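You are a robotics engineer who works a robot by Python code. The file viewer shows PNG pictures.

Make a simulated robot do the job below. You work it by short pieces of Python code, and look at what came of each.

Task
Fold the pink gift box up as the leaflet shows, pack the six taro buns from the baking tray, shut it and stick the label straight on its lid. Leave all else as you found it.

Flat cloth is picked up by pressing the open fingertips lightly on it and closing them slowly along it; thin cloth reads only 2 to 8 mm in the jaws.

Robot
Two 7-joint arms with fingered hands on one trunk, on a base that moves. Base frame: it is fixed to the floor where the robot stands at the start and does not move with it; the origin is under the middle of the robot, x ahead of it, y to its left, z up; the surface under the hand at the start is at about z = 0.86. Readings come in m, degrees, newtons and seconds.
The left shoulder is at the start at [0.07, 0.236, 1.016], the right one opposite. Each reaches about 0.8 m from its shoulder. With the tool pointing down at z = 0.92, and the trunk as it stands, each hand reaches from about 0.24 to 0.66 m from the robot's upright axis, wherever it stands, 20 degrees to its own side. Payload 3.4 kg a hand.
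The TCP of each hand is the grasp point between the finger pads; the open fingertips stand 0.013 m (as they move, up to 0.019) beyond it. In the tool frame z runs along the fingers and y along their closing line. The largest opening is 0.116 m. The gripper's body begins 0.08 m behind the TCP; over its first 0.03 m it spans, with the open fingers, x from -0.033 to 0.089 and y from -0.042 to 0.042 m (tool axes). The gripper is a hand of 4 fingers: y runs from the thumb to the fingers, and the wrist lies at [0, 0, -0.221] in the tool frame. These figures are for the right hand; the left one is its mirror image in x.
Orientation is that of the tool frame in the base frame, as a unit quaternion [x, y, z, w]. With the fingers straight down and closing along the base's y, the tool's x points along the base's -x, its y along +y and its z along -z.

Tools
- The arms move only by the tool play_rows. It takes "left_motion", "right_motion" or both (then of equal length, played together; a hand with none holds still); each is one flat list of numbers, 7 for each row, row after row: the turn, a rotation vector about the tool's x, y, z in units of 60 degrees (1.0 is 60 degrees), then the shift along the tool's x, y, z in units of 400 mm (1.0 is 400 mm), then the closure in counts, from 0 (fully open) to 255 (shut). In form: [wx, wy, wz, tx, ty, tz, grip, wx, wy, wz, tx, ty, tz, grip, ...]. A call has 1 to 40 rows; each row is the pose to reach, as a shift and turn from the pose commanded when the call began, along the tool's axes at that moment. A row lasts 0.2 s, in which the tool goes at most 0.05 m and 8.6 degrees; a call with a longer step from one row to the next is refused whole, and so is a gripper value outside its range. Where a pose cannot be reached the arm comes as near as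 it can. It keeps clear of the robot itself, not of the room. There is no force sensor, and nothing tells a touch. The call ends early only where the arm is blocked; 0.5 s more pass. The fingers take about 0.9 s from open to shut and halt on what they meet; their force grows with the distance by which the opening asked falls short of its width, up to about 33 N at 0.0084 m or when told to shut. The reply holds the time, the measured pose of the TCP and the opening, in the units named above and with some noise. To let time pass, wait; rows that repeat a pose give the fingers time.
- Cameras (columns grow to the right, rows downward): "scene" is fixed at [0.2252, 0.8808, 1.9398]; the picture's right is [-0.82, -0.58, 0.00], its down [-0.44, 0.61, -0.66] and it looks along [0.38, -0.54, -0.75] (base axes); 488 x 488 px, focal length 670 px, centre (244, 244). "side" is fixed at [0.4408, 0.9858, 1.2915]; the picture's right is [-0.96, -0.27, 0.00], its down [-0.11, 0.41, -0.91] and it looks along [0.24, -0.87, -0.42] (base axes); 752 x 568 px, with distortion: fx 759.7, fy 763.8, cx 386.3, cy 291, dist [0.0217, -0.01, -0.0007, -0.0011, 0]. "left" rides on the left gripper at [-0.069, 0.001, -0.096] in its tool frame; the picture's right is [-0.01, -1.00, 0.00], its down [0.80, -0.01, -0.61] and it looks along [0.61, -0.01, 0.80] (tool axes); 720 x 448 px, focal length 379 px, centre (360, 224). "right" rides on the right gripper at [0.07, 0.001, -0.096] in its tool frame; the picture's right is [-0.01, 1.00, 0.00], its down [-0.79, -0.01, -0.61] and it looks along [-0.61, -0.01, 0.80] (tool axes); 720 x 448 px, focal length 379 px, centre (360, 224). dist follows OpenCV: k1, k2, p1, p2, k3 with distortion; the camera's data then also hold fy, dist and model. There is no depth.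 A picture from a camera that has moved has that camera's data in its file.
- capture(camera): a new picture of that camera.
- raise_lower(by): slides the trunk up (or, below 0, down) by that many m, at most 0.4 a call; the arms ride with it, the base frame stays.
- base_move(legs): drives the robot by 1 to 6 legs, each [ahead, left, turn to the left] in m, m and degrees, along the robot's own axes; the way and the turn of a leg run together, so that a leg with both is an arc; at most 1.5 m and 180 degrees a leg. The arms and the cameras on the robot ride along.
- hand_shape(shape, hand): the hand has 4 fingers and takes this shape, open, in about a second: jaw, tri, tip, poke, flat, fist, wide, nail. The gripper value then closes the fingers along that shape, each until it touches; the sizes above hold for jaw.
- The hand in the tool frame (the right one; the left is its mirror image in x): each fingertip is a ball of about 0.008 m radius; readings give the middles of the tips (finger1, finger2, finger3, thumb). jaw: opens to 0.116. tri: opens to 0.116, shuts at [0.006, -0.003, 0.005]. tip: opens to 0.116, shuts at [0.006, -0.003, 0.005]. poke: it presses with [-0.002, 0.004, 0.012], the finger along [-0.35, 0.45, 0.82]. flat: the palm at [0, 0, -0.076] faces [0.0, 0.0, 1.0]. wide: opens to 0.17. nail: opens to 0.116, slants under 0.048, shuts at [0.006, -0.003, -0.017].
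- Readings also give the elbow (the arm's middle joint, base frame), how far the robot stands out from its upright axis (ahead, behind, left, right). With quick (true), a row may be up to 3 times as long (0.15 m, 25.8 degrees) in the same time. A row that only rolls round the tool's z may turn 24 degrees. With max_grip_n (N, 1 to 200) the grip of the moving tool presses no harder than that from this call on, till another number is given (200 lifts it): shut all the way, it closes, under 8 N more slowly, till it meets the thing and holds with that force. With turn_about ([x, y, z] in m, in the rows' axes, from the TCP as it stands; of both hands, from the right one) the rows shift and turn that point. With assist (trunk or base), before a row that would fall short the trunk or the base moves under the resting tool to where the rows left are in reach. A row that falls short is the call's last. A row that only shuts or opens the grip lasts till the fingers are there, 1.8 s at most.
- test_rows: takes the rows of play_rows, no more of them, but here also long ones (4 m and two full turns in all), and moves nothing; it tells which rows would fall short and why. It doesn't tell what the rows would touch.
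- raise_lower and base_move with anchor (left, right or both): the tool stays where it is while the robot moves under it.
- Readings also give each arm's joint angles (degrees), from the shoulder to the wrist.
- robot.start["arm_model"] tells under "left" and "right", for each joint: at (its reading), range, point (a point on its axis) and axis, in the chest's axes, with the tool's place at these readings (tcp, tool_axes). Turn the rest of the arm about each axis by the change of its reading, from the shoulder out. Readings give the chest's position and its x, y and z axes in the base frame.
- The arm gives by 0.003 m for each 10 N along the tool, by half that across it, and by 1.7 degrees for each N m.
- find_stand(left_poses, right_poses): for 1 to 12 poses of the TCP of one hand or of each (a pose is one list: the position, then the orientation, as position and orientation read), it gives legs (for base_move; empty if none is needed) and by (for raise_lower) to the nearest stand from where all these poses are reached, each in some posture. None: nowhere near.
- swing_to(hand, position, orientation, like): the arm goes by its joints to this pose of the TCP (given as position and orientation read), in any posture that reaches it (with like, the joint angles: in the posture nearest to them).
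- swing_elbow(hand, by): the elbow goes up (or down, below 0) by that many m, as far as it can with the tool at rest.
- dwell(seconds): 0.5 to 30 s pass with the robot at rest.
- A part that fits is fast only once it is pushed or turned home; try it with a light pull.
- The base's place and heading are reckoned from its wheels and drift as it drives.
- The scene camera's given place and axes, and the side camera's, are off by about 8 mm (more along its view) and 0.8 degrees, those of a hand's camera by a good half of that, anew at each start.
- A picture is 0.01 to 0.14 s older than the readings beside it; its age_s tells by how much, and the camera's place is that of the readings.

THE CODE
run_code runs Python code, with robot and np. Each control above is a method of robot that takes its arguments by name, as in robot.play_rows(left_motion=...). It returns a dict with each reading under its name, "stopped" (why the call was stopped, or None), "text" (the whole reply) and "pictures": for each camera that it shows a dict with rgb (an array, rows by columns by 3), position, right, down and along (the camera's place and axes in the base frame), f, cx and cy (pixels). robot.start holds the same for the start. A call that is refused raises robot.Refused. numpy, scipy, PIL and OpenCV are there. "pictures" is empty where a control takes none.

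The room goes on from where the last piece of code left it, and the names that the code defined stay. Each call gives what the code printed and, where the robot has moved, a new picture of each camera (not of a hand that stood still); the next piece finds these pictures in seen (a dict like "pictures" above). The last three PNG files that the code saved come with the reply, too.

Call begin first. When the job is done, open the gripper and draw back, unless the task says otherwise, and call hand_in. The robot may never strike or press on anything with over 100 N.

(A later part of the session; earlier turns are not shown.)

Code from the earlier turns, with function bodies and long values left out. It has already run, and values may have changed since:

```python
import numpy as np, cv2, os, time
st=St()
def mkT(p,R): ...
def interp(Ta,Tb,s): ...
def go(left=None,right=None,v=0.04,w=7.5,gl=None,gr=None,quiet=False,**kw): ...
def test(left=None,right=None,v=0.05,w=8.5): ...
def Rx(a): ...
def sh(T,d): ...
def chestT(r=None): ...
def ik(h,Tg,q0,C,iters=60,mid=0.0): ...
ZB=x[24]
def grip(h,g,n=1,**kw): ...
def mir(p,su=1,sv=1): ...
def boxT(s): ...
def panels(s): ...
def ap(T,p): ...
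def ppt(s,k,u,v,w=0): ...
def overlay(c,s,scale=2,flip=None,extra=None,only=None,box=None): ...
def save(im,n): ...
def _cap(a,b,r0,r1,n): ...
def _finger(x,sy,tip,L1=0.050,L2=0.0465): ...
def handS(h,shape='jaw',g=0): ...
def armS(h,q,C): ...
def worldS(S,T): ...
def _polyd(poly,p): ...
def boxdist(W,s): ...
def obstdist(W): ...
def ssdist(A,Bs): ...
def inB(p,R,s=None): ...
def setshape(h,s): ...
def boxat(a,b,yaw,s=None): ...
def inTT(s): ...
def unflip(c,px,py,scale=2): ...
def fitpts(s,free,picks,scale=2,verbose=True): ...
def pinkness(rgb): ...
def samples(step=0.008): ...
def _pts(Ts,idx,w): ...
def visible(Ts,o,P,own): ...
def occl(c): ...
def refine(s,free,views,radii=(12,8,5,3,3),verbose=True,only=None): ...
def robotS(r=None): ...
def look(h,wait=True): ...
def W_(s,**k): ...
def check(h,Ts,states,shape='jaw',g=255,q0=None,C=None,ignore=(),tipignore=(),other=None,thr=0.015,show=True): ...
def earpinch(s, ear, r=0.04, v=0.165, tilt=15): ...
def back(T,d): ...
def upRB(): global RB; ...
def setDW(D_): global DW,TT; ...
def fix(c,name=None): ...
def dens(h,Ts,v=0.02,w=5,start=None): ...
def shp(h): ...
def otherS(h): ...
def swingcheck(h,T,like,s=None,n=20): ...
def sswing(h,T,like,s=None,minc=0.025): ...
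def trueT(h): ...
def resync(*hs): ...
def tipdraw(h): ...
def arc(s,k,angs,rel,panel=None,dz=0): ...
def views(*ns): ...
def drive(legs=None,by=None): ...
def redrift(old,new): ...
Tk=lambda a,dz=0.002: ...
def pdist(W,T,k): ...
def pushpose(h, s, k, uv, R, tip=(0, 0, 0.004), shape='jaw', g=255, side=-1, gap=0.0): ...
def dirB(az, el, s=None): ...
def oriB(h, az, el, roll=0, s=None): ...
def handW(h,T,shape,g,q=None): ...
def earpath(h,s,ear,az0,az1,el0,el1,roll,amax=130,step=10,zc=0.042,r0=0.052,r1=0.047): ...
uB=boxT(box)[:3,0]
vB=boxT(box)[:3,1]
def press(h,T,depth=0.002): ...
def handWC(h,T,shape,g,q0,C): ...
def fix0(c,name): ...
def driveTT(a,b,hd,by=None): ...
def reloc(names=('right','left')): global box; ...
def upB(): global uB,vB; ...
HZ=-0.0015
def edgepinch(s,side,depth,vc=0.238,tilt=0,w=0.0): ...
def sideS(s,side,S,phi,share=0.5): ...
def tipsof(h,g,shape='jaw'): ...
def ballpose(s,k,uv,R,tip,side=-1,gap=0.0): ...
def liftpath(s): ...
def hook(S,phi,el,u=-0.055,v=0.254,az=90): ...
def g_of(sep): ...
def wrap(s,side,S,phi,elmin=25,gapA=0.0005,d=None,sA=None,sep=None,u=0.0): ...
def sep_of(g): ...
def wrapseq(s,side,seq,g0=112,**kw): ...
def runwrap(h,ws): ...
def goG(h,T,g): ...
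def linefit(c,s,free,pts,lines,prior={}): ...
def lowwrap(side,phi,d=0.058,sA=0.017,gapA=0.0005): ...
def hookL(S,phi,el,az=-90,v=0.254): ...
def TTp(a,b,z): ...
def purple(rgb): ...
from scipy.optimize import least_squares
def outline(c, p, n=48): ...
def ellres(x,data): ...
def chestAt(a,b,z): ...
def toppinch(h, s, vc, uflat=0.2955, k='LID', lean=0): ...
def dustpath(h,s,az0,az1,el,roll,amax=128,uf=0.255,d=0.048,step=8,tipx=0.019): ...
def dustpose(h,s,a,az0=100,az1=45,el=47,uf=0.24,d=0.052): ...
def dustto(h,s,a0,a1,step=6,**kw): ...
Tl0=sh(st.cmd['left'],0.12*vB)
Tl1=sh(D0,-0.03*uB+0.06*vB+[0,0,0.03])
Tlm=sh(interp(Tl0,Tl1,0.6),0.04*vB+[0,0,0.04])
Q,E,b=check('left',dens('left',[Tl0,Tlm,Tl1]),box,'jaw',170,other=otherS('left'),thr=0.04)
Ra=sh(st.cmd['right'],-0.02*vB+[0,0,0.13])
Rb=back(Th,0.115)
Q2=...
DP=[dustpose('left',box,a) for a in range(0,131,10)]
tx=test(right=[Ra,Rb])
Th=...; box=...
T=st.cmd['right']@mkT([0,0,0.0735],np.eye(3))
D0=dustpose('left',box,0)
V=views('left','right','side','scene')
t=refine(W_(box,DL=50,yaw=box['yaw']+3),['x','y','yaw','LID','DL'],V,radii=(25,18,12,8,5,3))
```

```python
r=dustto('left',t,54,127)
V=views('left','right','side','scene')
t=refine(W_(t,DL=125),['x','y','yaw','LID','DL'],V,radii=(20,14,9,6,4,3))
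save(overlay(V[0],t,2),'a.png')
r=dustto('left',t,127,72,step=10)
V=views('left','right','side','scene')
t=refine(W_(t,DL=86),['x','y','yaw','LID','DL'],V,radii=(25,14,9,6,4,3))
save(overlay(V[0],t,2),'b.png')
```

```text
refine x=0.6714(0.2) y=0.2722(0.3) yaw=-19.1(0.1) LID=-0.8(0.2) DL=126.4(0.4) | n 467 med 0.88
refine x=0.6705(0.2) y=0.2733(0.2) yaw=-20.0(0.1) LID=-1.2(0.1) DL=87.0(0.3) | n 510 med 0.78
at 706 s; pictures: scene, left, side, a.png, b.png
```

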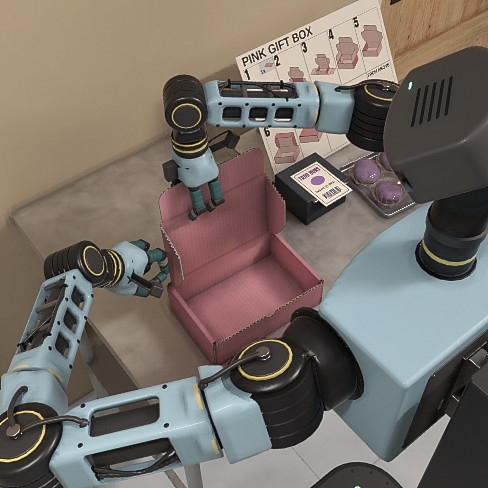

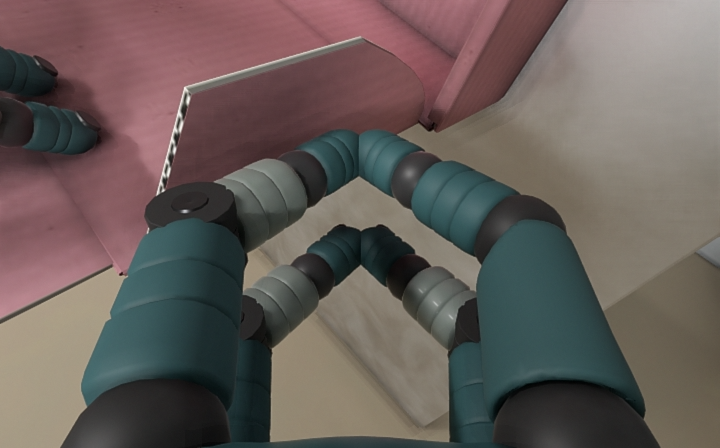

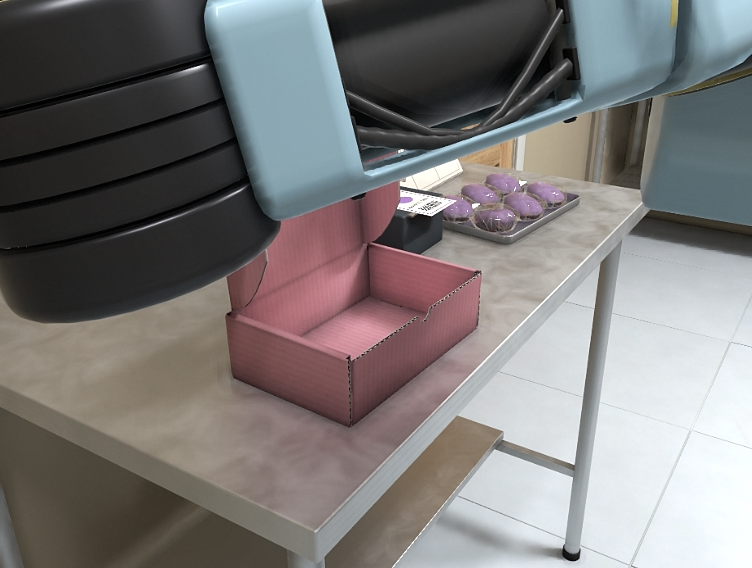

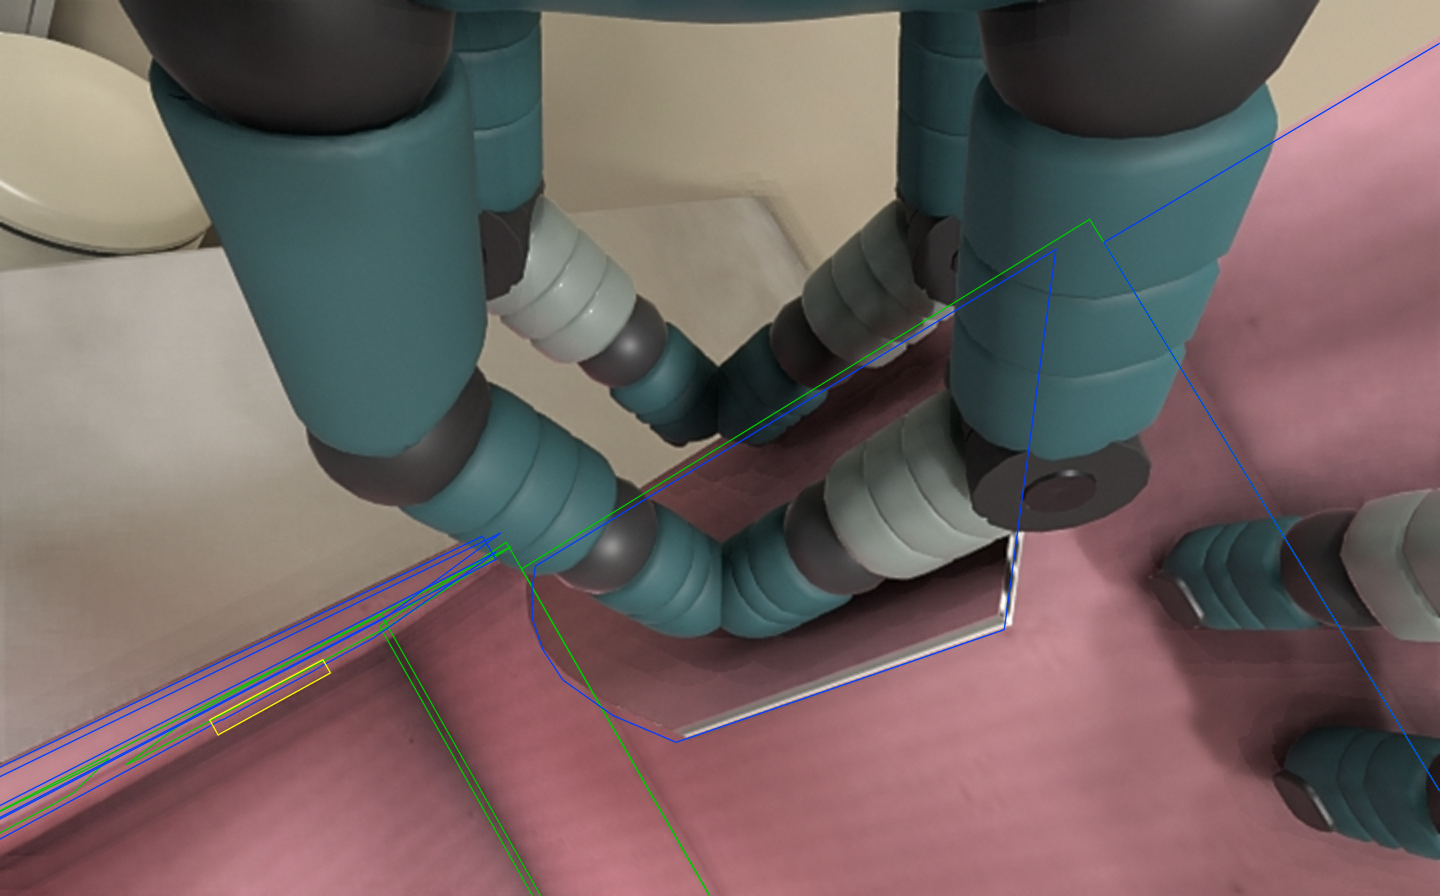

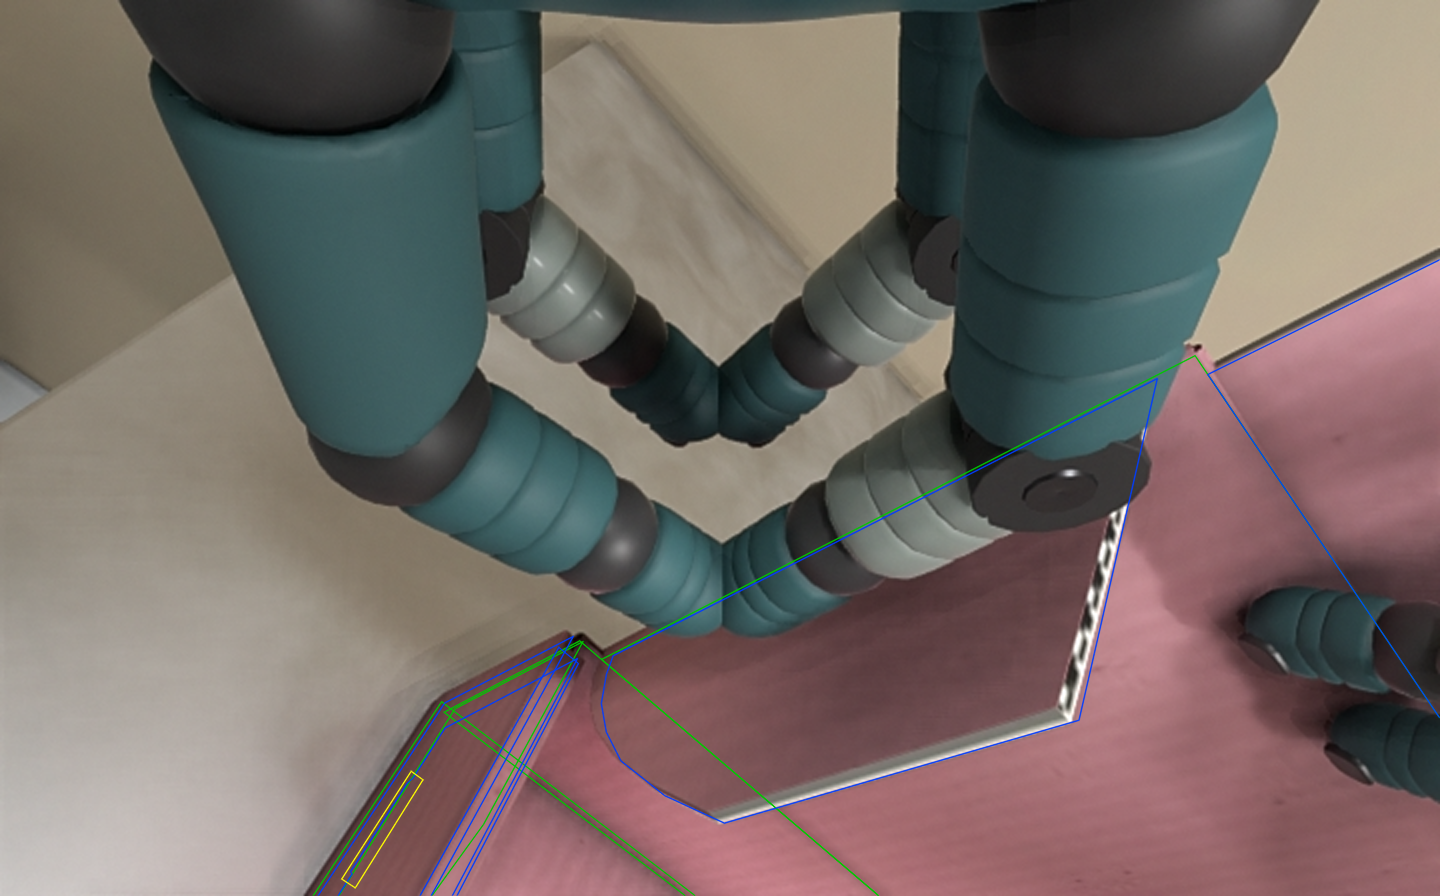

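```python
t2=W_(t,x=0.6712,y=0.2725,yaw=-19.4)
r=dustto('left',t2,72,130,step=8)
r=dustto('left',t2,130,72,step=10)
V=views('left','right','side','scene')
t=refine(W_(t,DL=89),['x','y','yaw','LID','DL'],V,radii=(14,9,6,4,3))
box=W_(t); upB()
r=go(left=sh(st.cmd['left'],0.04*vB-0.04*uB+[0,0,0.02]),v=0.03,quiet=True)
# plan: left pinches the left wall near the front; right pinches the tuck near its edge and swings it forward
Hl=mkT(ap(boxT(box),[-0.040,0.1205,0.040]),oriB('left',0,90,180))
Hq,e=ik('left',Hl,[80,40,-77,107,80,-94,-26],chestT(),mid=0.2); print(np.round(Hq),e)
check('left',[sh(Hl,[0,0,z]) for z in (0.07,0.05,0.03,0)],box,'jaw',170,q0=Hq,thr=0.03)
O=handW('left',Hl,'jaw',255,Hq)
def tuckpose(s,a,vc=-0.035,uf=0.358,lag=0,lean=0):
    T=toppinch('right',W_(s,TUCK=a),vc,uflat=uf,k='TUCK',lean=lean); return T@mkT([0,0,0.004],Rx(lag))@mkT([0,0,-0.004],np.eye(3))
As=list(range(0,96,8))
for lagf in (0,0.2,-0.2):
    Ts=[tuckpose(box,a,lag=lagf*a) for a in As]; print('lag',lagf,np.round(Ts[-1][:3,2],2))
    check('right',Ts,[W_(box,TUCK=a) for a in As],'jaw',255,tipignore=('TUCK',),other=O,thr=0.04)
```

```text
refine x=0.6713(0.2) y=0.2734(0.2) yaw=-20.7(0.1) LID=-1.4(0.1) DL=93.2(0.4) | n 519 med 0.89
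[ 64.  45. -90. 114.  66. -81. -24.] 1.7670653389933398e-05
 IKerr 0.0000 margin 25 q0 [ 73.  47. -88. 119.  75. -87. -22.] q1 [ 67.  45. -93. 114.  67. -79. -23.] elbowmin 114
  near: DL 12.4@3 plate, F 12.4@3 f1.7, IL 14.0@3 f2.13, SL 14.2@2 f4.13, PL 16.1@2 f3.13, FL 17.3@2 f1.13, base 27.0@3 f1.13, KL 29.3@3 f2.13
lag 0 [ 0.93 -0.35 -0.11]
 IKerr 0.0001 margin 1 q0 [  97.   12.  -84.   69.   97. -102. -118.] q1 [ 104.   -2. -131.  124.   21. -114.  -39.] elbowmin 69
  near: TUCK_tip -4.0@11 f1.13, TUCK 3.8@4 f2.11
lag 0.2 [ 0.92 -0.35  0.2 ]
 IKerr 0.0249 margin 1 q0 [  97.   12.  -84.   69.   97. -102. -118.] q1 [ 112.  -22. -146.  117.   32. -114.  -18.] elbowmin 69
  near: TUCK_tip -4.3@11 f3.13, TUCK 0.0@11 f3.11
lag -0.2 [ 0.86 -0.32 -0.41]
 IKerr 0.0000 margin 13 q0 [  97.   12.  -84.   69.   97. -102. -118.] q1 [ 108.    8. -120.  128.   34. -100.  -48.] elbowmin 69
  near: TUCK_tip -4.3@11 f1.13, TUCK 0.0@11 f1.11
at 713 s; pictures: scene, left, side
```

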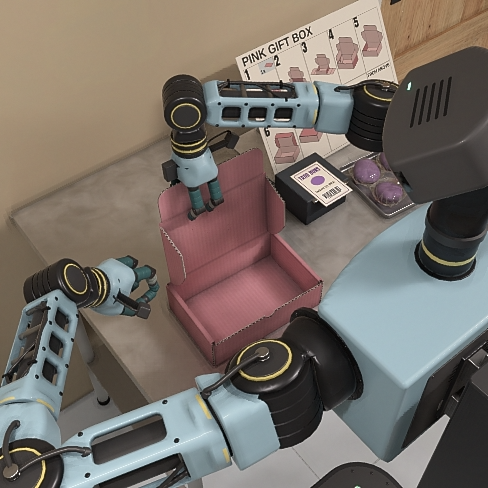

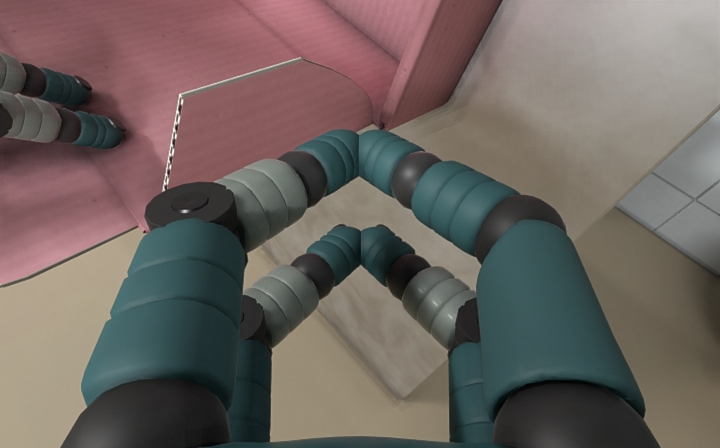

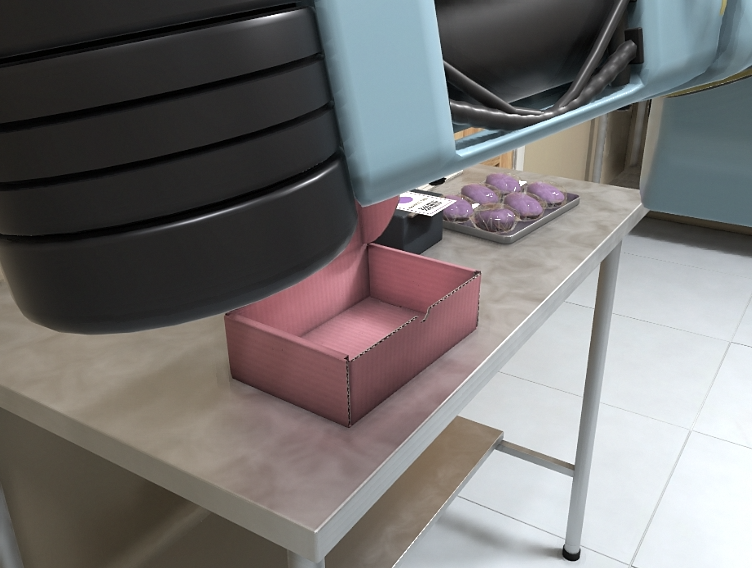

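```python
r=go(right=back(st.cmd['right'],0.003),v=0.005,quiet=True)
grip('right',170)
r=go(right=back(st.cmd['right'],0.062),v=0.02,quiet=True)
Hl=mkT(ap(boxT(box),[-0.038,0.1205,0.040]),oriB('left',0,90,180))
La=sh(Hl,np.array([0,0,0.11])+0.04*vB-0.03*uB); Lb=sh(Hl,np.array([0,0,0.06])-0.01*uB)
check('left',dens('left',[La,Lb]),box,'jaw',170,other=otherS('left'),thr=0.03)
r=go(left=[La,Lb],v=0.03,gl=[170,170])
resync('left','right')
V=views('left','right','side','scene')
box=refine(box,['x','y','yaw','LID','DL','DR'],V); upB()
save(overlay(V[0],box,2),'a.png'); save(overlay(V[1],box,2,flip=True),'b.png')
```

```text
IKerr 0.0000 margin 15 q0 [ 67.  79. -77. 118. 108. -53. -46.] q1 [ 76.  48. -93. 121.  75. -83. -20.] elbowmin 118
  near: F 20.0@13 f1.13, DL 23.1@13 plate, PL 24.2@13 f3.13, SL 24.3@13 f4.13, IL 24.5@13 f2.13, FL 28.7@13 f1.13
left p [0.6699 0.4042 0.9613] err mm [ 1.1  1.1 -0.5] deg 0.2 gap 0.0383 q [77.8, 47.3, -94.9, 121.0, 75.5, -82.5, -19.7]
resync left [ 0.3 -0.1 -1.3] 0.33
resync right [ 0.4 -1.2 -1.4] 0.22
refine x=0.6744(0.1) y=0.2743(0.1) yaw=-20.8(0.1) LID=-0.4(0.1) DL=94.2(0.9) DR=92.6(0.7) | n 534 med 0.85
at 720 s; pictures: scene, right, left, side, a.png, b.png
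```

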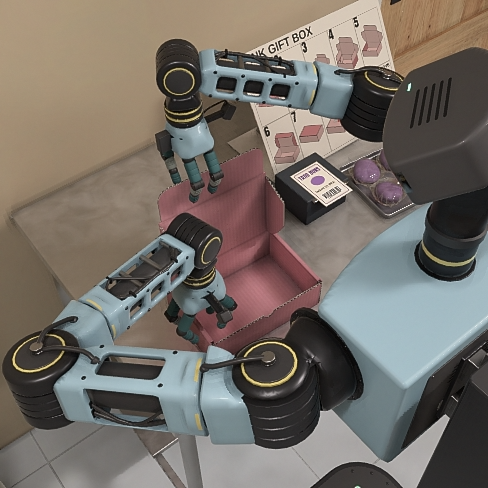

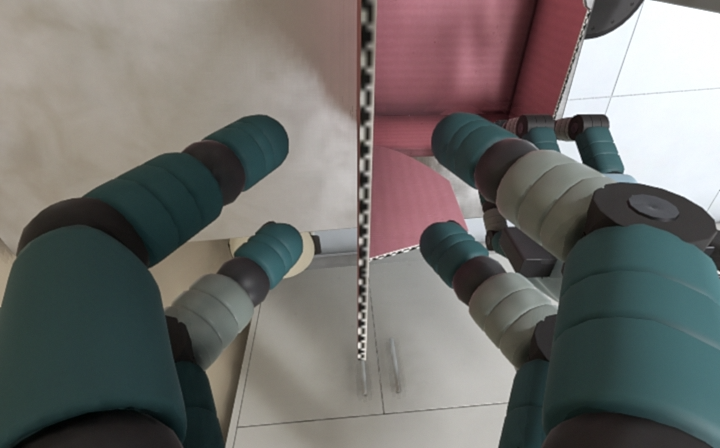

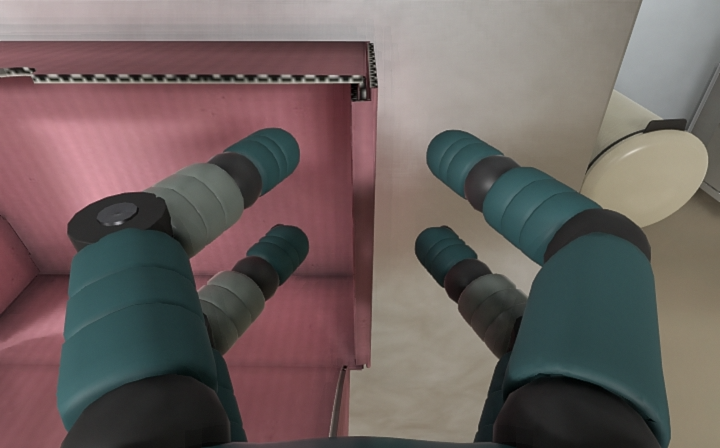

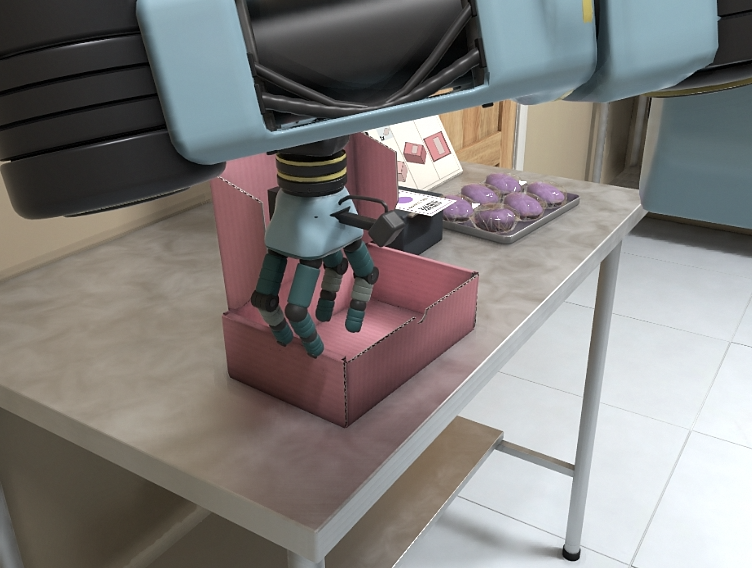

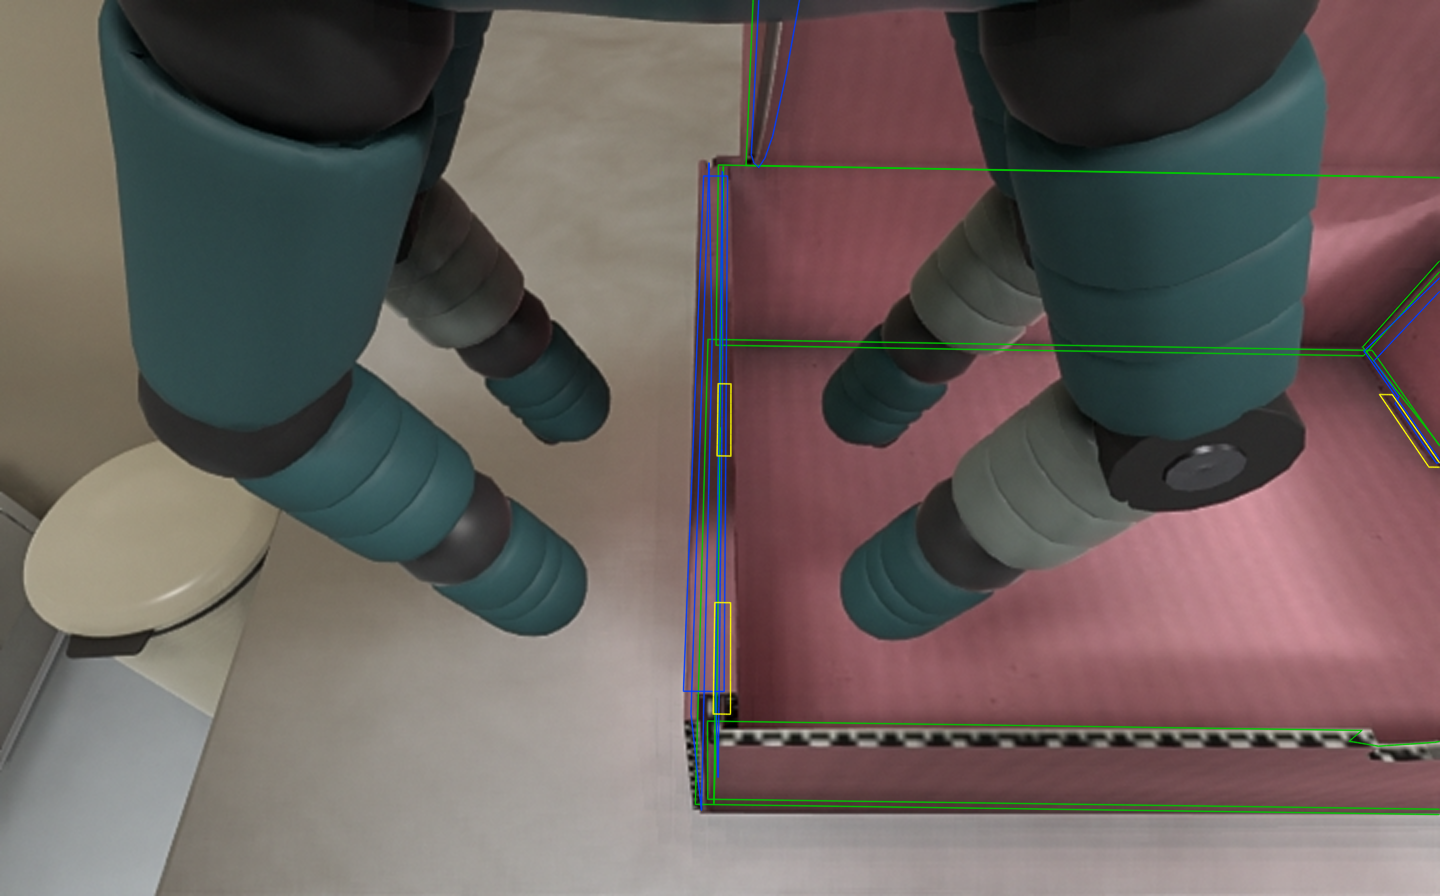

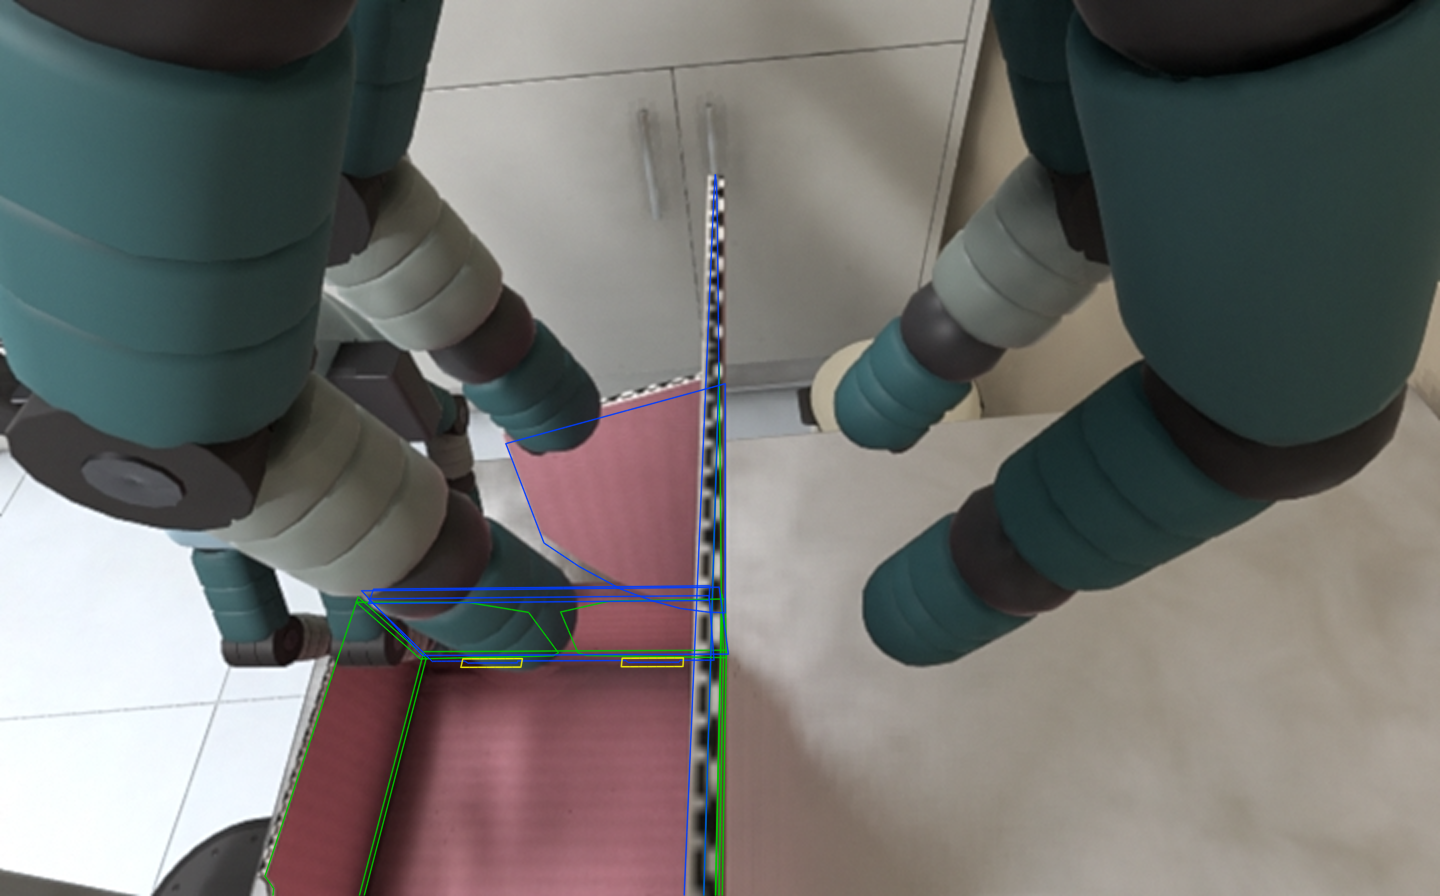

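```python
Hl=mkT(ap(boxT(box),[-0.038,0.1205,0.040]),oriB('left',0,90,180))
r=go(left=Hl,v=0.015)
grip('left',255,max_grip_n=25)
VC=-0.02
r=go(right=tuckpose(box,0,vc=VC),v=0.015); resync('right')
As=list(np.linspace(0,93,17))
for lagf in (-0.15,-0.25):
    Ts=[tuckpose(box,a,vc=VC,lag=lagf*a) for a in As]; print(lagf,test(right=Ts)[:160])
check('right',Ts,[W_(box,TUCK=a) for a in As],'jaw',255,tipignore=('TUCK',),other=otherS('right'),thr=0.05)
V=views('left','right','side','scene')
t=refine(box,['x','y','yaw','LID'],V)
```

```text
left p [0.6817 0.4004 0.9028] err mm [-0.1 -0.   1. ] deg 0.2 gap 0.0383 q [72.0, 44.6, -97.9, 113.5, 69.5, -76.7, -22.5]
right p [0.7549 0.2211 1.1439] err mm [-1.4 -0.6  1.3] deg 0.4 gap 0.0389 q [90.1, 10.0, -74.2, 70.3, 87.4, -106.0, -115.4]
resync right [ 0.1 -1.3  2.1] 0.45
-0.15 every row is in reach
right fingertips at the last pose, as now bent (base frame): [[0.69, 0.226, 1.06], [0.704, 0.261, 1.059], [0.717, 0.256, 1.112], [0.703, 0
-0.25 every row is in reach
right fingertips at the last pose, as now bent (base frame): [[0.687, 0.227, 1.061], [0.7, 0.263, 1.06], [0.72, 0.255, 1.11], [0.707, 0.22
 IKerr 0.0000 margin 14 q0 [  96.   10.  -84.   68.   96. -101. -116.] q1 [ 106.    4. -121.  124.   35. -100.  -46.] elbowmin 68
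  near: TUCK_tip -4.4@16 f4.13, TUCK -1.4@16 f1.11, other 35.1@16 , LID 41.1@16 f3.13
refine x=0.6752(0.1) y=0.2748(0.1) yaw=-21.1(0.1) LID=-0.1(0.2) | n 500 med 0.85
at 725 s; pictures: scene, right, left, side
```

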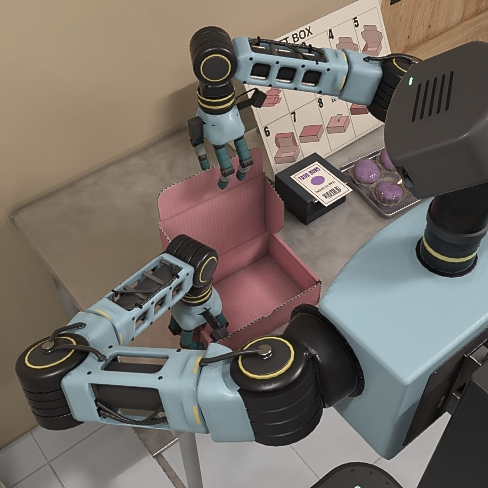

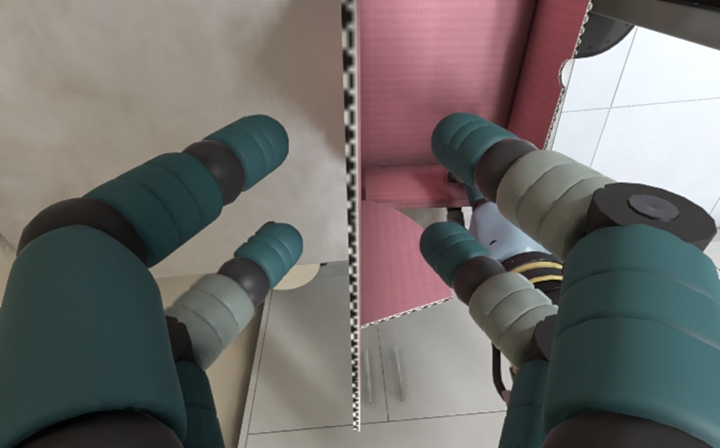

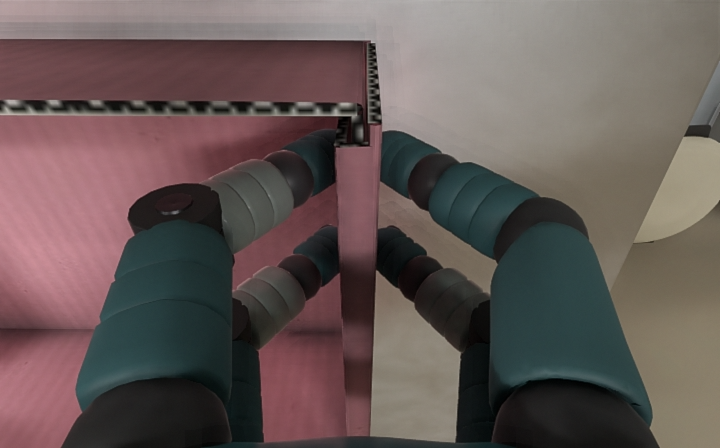

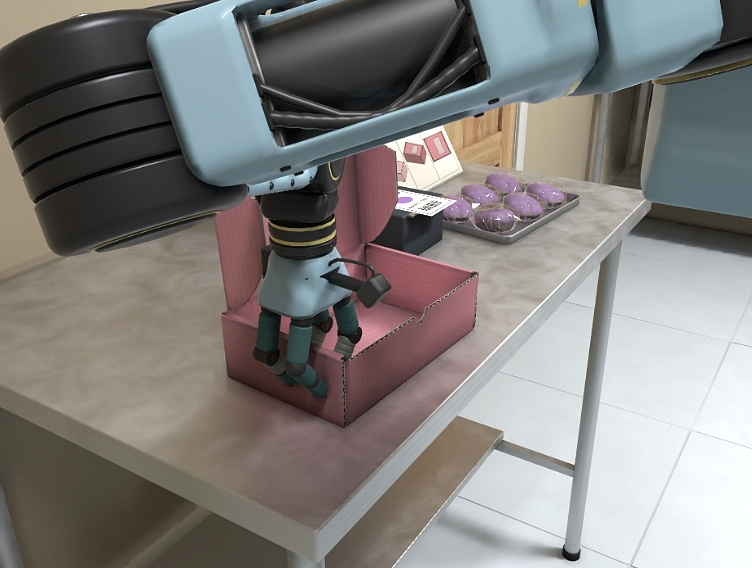

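```python
box=W_(t); upB()
r=go(right=tuckpose(box,0,vc=VC),v=0.005,quiet=True)
grip('right',255,max_grip_n=25)
r=go(right=[tuckpose(box,a,vc=VC,lag=-0.15*a) for a in np.linspace(0,55,12)[1:]],v=0.005,w=4)
V=views('left','right','side','scene')
t=refine(W_(box,TUCK=55),['x','y','yaw','pitch','z','LID','TUCK'],V,radii=(20,14,9,6,4,3))
save(overlay(V[3],t,3,box=(100,100,380,390)),'a.png'); save(overlay(V[1],t,2,flip=False),'b.png')
print('pinch at',np.round(ap(np.linalg.inv(panels(t)['TUCK']),ap(trueT('right'),[0,0,0.004])),4))
```

```text
right p [0.7086 0.24   1.1265] err mm [-3.3  0.8  5.1] deg 0.2 gap 0.0002 q [93.9, 19.4, -91.7, 120.5, 50.4, -99.4, -76.5]
refine x=0.6745(0.2) y=0.2764(0.1) yaw=-20.7(0.1) pitch=0.1(0.1) z=0.8646(0.3) LID=1.6(0.1) TUCK=168.6(0.7) | n 434 med 1.00
pinch at [ 0.2793 -0.0217 -0.0459]
at 734 s; pictures: scene, right, side, a.png, b.png
```

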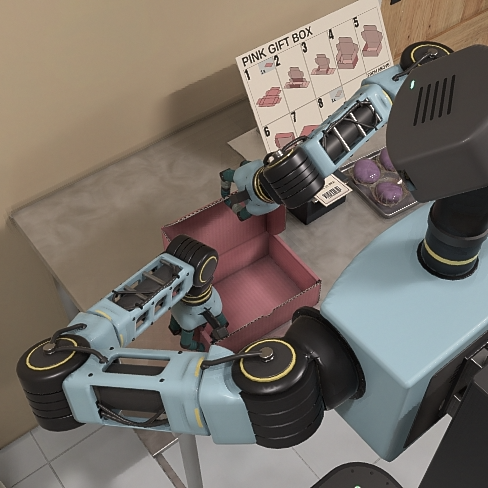

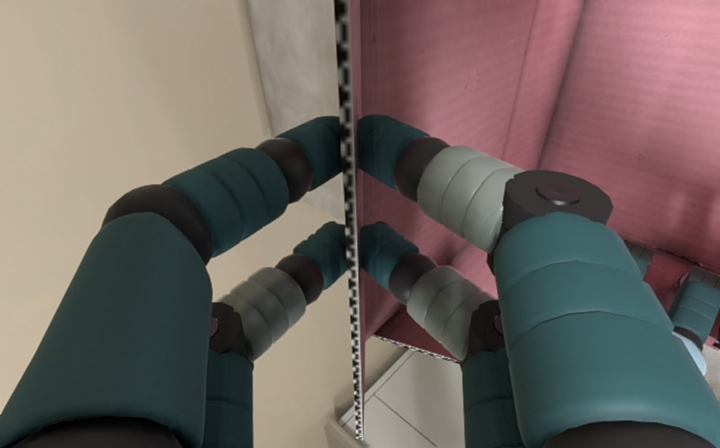

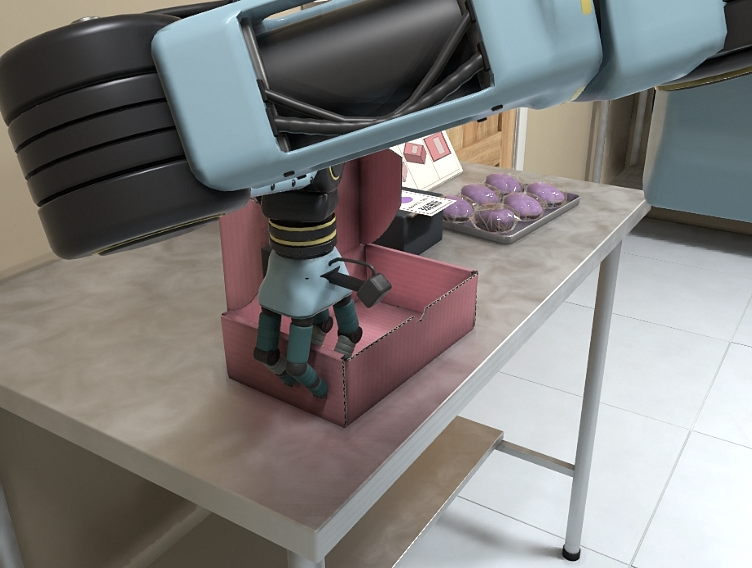

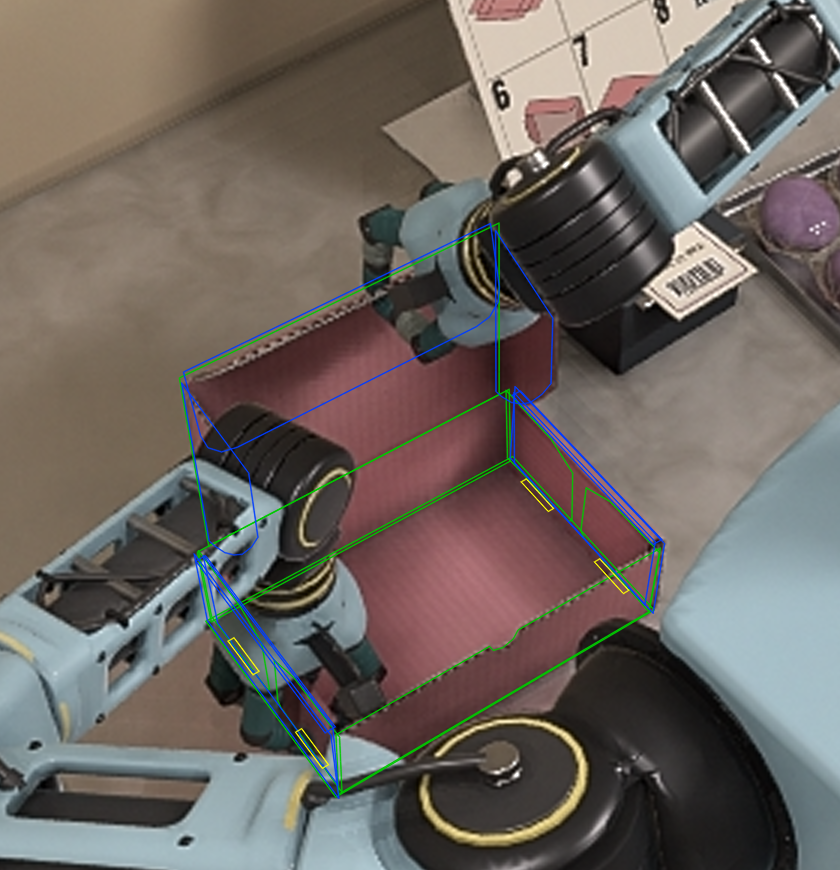

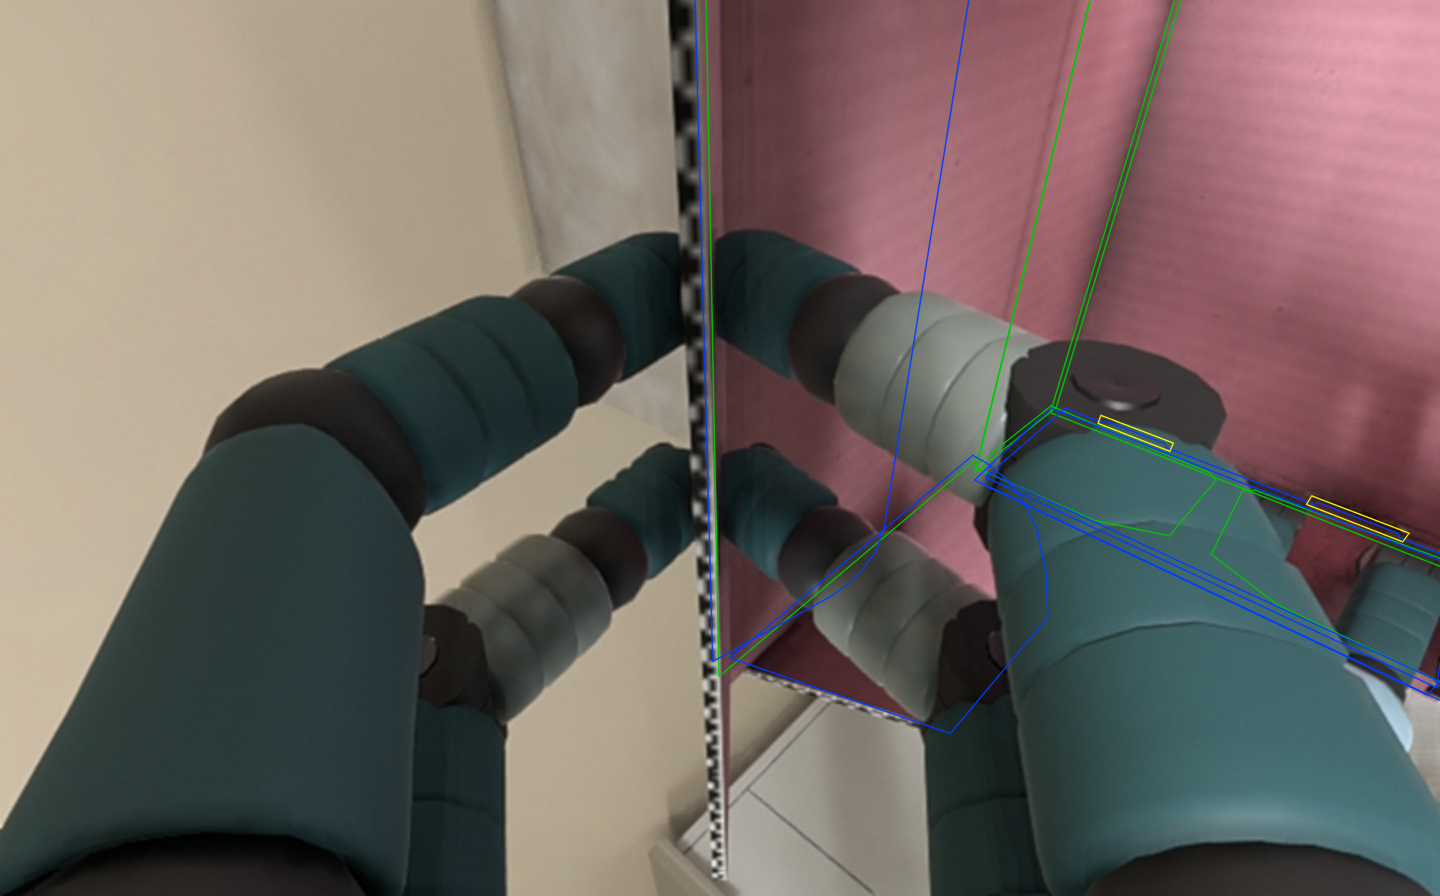

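```python
def pinangles(s,uf=0.357):
    p=ap(trueT('right'),[0,0,0.004]); pl=ap(np.linalg.inv(boxT(s)),p)
    f=lambda x:(ap(np.linalg.inv(boxT(s)),ppt(W_(s,LID=x[0],TUCK=x[1]),'TUCK',uf,pl[1],HZ))-pl)[[0,2]]*1000
    so=least_squares(f,[0,60]); return np.round(so.x,1)
print('LID,TUCK',pinangles(box)); resync('right')
r=go(right=[tuckpose(box,a,vc=VC,uf=0.357,lag=-0.15*a) for a in np.linspace(52,86,9)],v=0.004,w=4)
print('LID,TUCK',pinangles(box))
V=views('left','right','side','scene')
a=pinangles(box); t=W_(box,LID=a[0],TUCK=a[1])
save(overlay(V[3],t,3,box=(100,100,380,390)),'a.png'); save(overlay(V[1],t,2,flip=False),'b.png')
```

```text
LID,TUCK [ 2.9 42.5]
resync right [-1.4  0.5  5.8] 0.31
right p [0.7001 0.2428 1.0896] err mm [-1.8 -0.2 -4.3] deg 0.3 gap 0.0013 q [91.3, 10.2, -113.5, 124.6, 18.2, -110.2, -59.0]
LID,TUCK [-0.2 88.7]
at 738 s; pictures: scene, right, side, a.png, b.png
```

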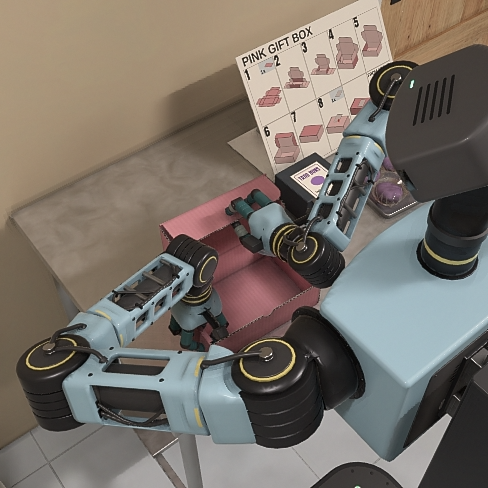

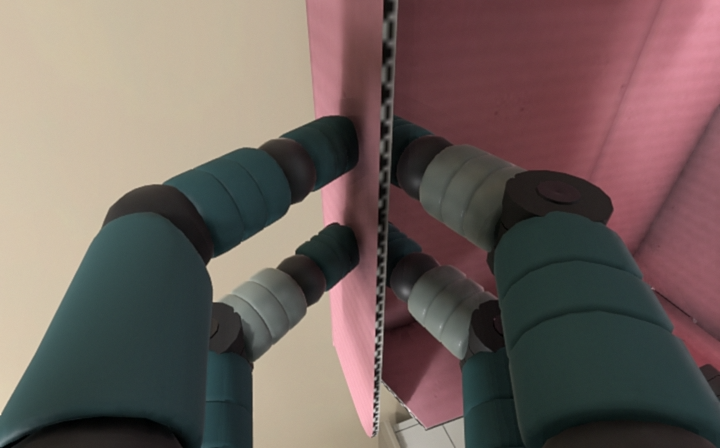

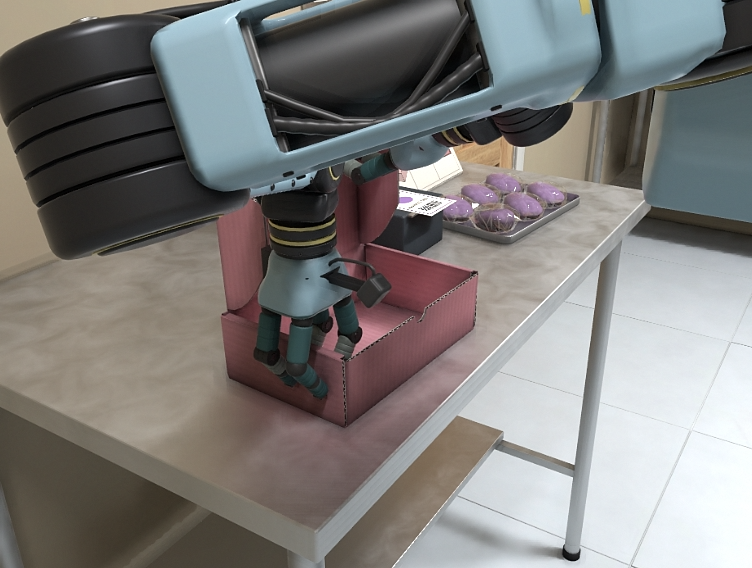

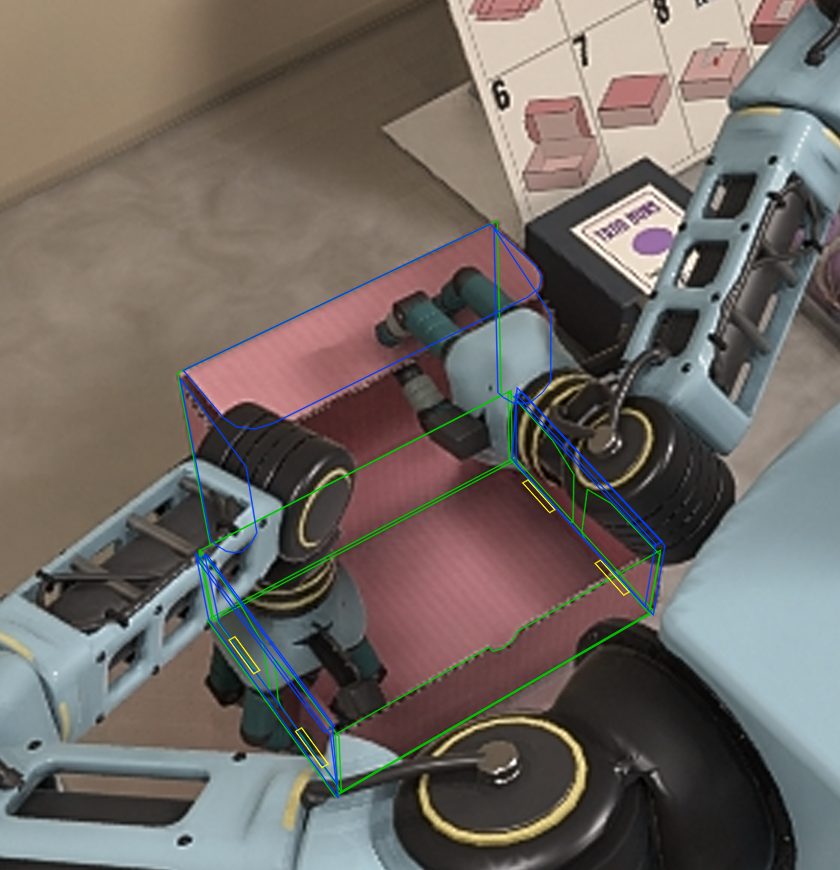

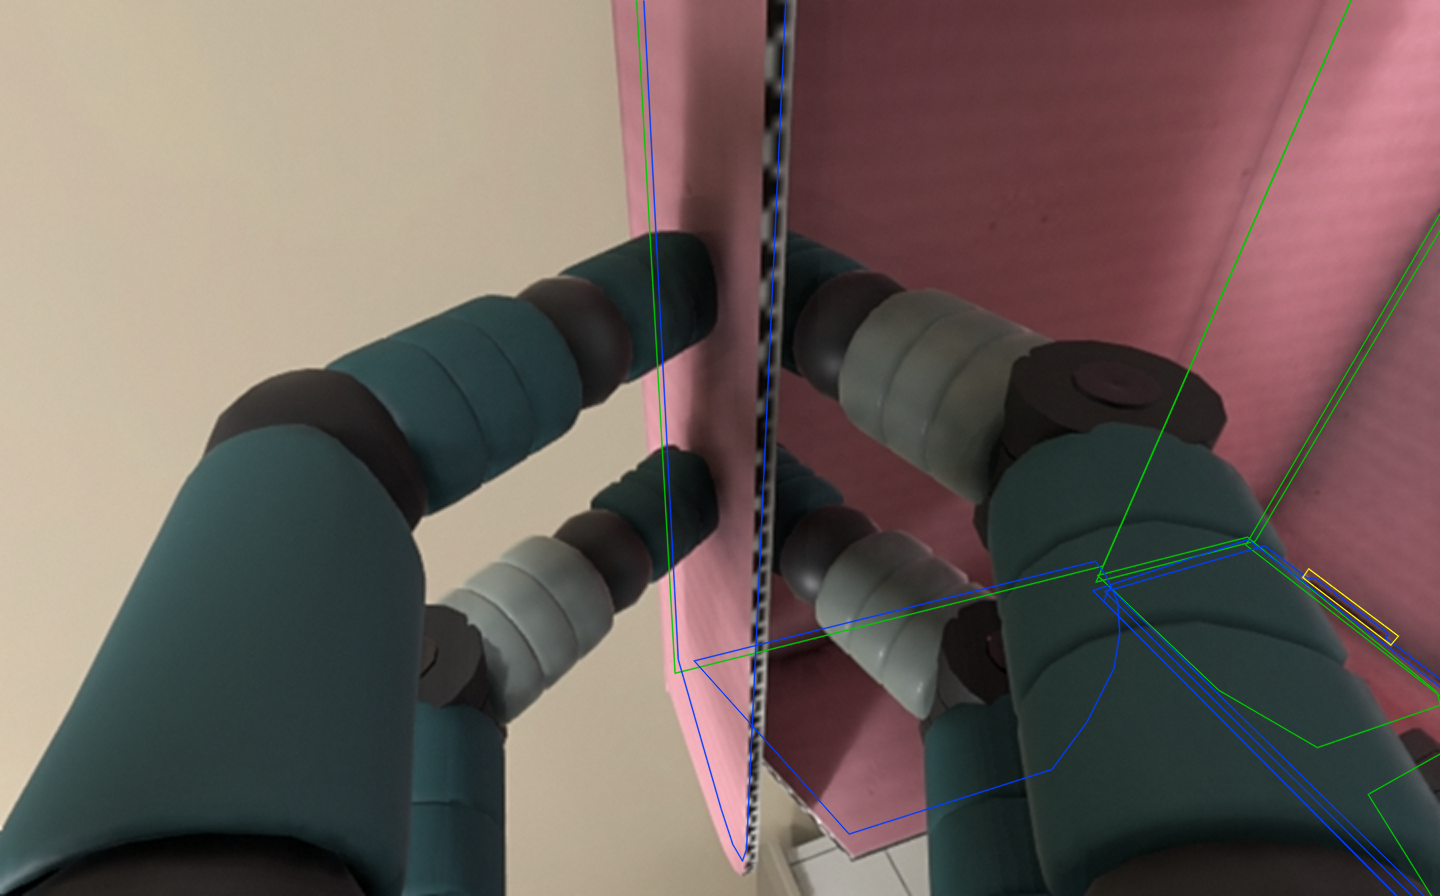

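```python
resync('right')
path=[tuckpose(W_(box,LID=l),a,vc=VC,uf=0.357,lag=lg) for l,a,lg in ((-1,84,-12),(-3,76,-9),(-5,68,-6),(-8,60,-3),(-11,55,0),(-14,53,0))]
r=go(right=path,v=0.005,w=4)
print('LID,TUCK',pinangles(box))
grip('right',120)
r=go(right=back(st.cmd['right'],0.06),v=0.02)
grip('left',170)
r=go(left=[sh(st.cmd['left'],[0,0,0.06]),sh(st.cmd['left'],np.array([0,0,0.10])-0.03*uB+0.08*vB)],v=0.03)
V=views('left','right','side','scene')
t=refine(W_(box,LID=-6,TUCK=52),['x','y','yaw','LID'],V,radii=(20,14,9,6,4,3))
save(overlay(V[3],t,3,box=(100,100,380,390)),'a.png'); save(overlay(V[1],t,2,flip=False),'b.png')
```

```text
resync right [ 0.   0.8 -2.6] 0.36
right p [0.7564 0.221  1.12  ] err mm [-0.4 -0.9 -4.6] deg 0.7 gap 0.0 q [93.3, 20.5, -89.3, 107.3, 57.7, -92.2, -88.8]
LID,TUCK [-15.3  57.8]
right p [0.7226 0.2332 1.1703] err mm [-1.2 -1.4 -2.8] deg 0.6 gap 0.0606 q [97.5, 20.0, -84.0, 112.4, 63.8, -99.5, -86.2]
left p [0.6819 0.4852 1.0045] err mm [-0.7 -0.7  2.7] deg 0.4 gap 0.0384 q [79.4, 66.1, -89.5, 129.0, 80.9, -85.8, -31.4]
refine x=0.6747(0.2) y=0.2751(0.2) yaw=-21.1(0.1) LID=-4.3(0.1) | n 452 med 1.03
at 748 s; pictures: scene, right, left, side, a.png, b.png
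```

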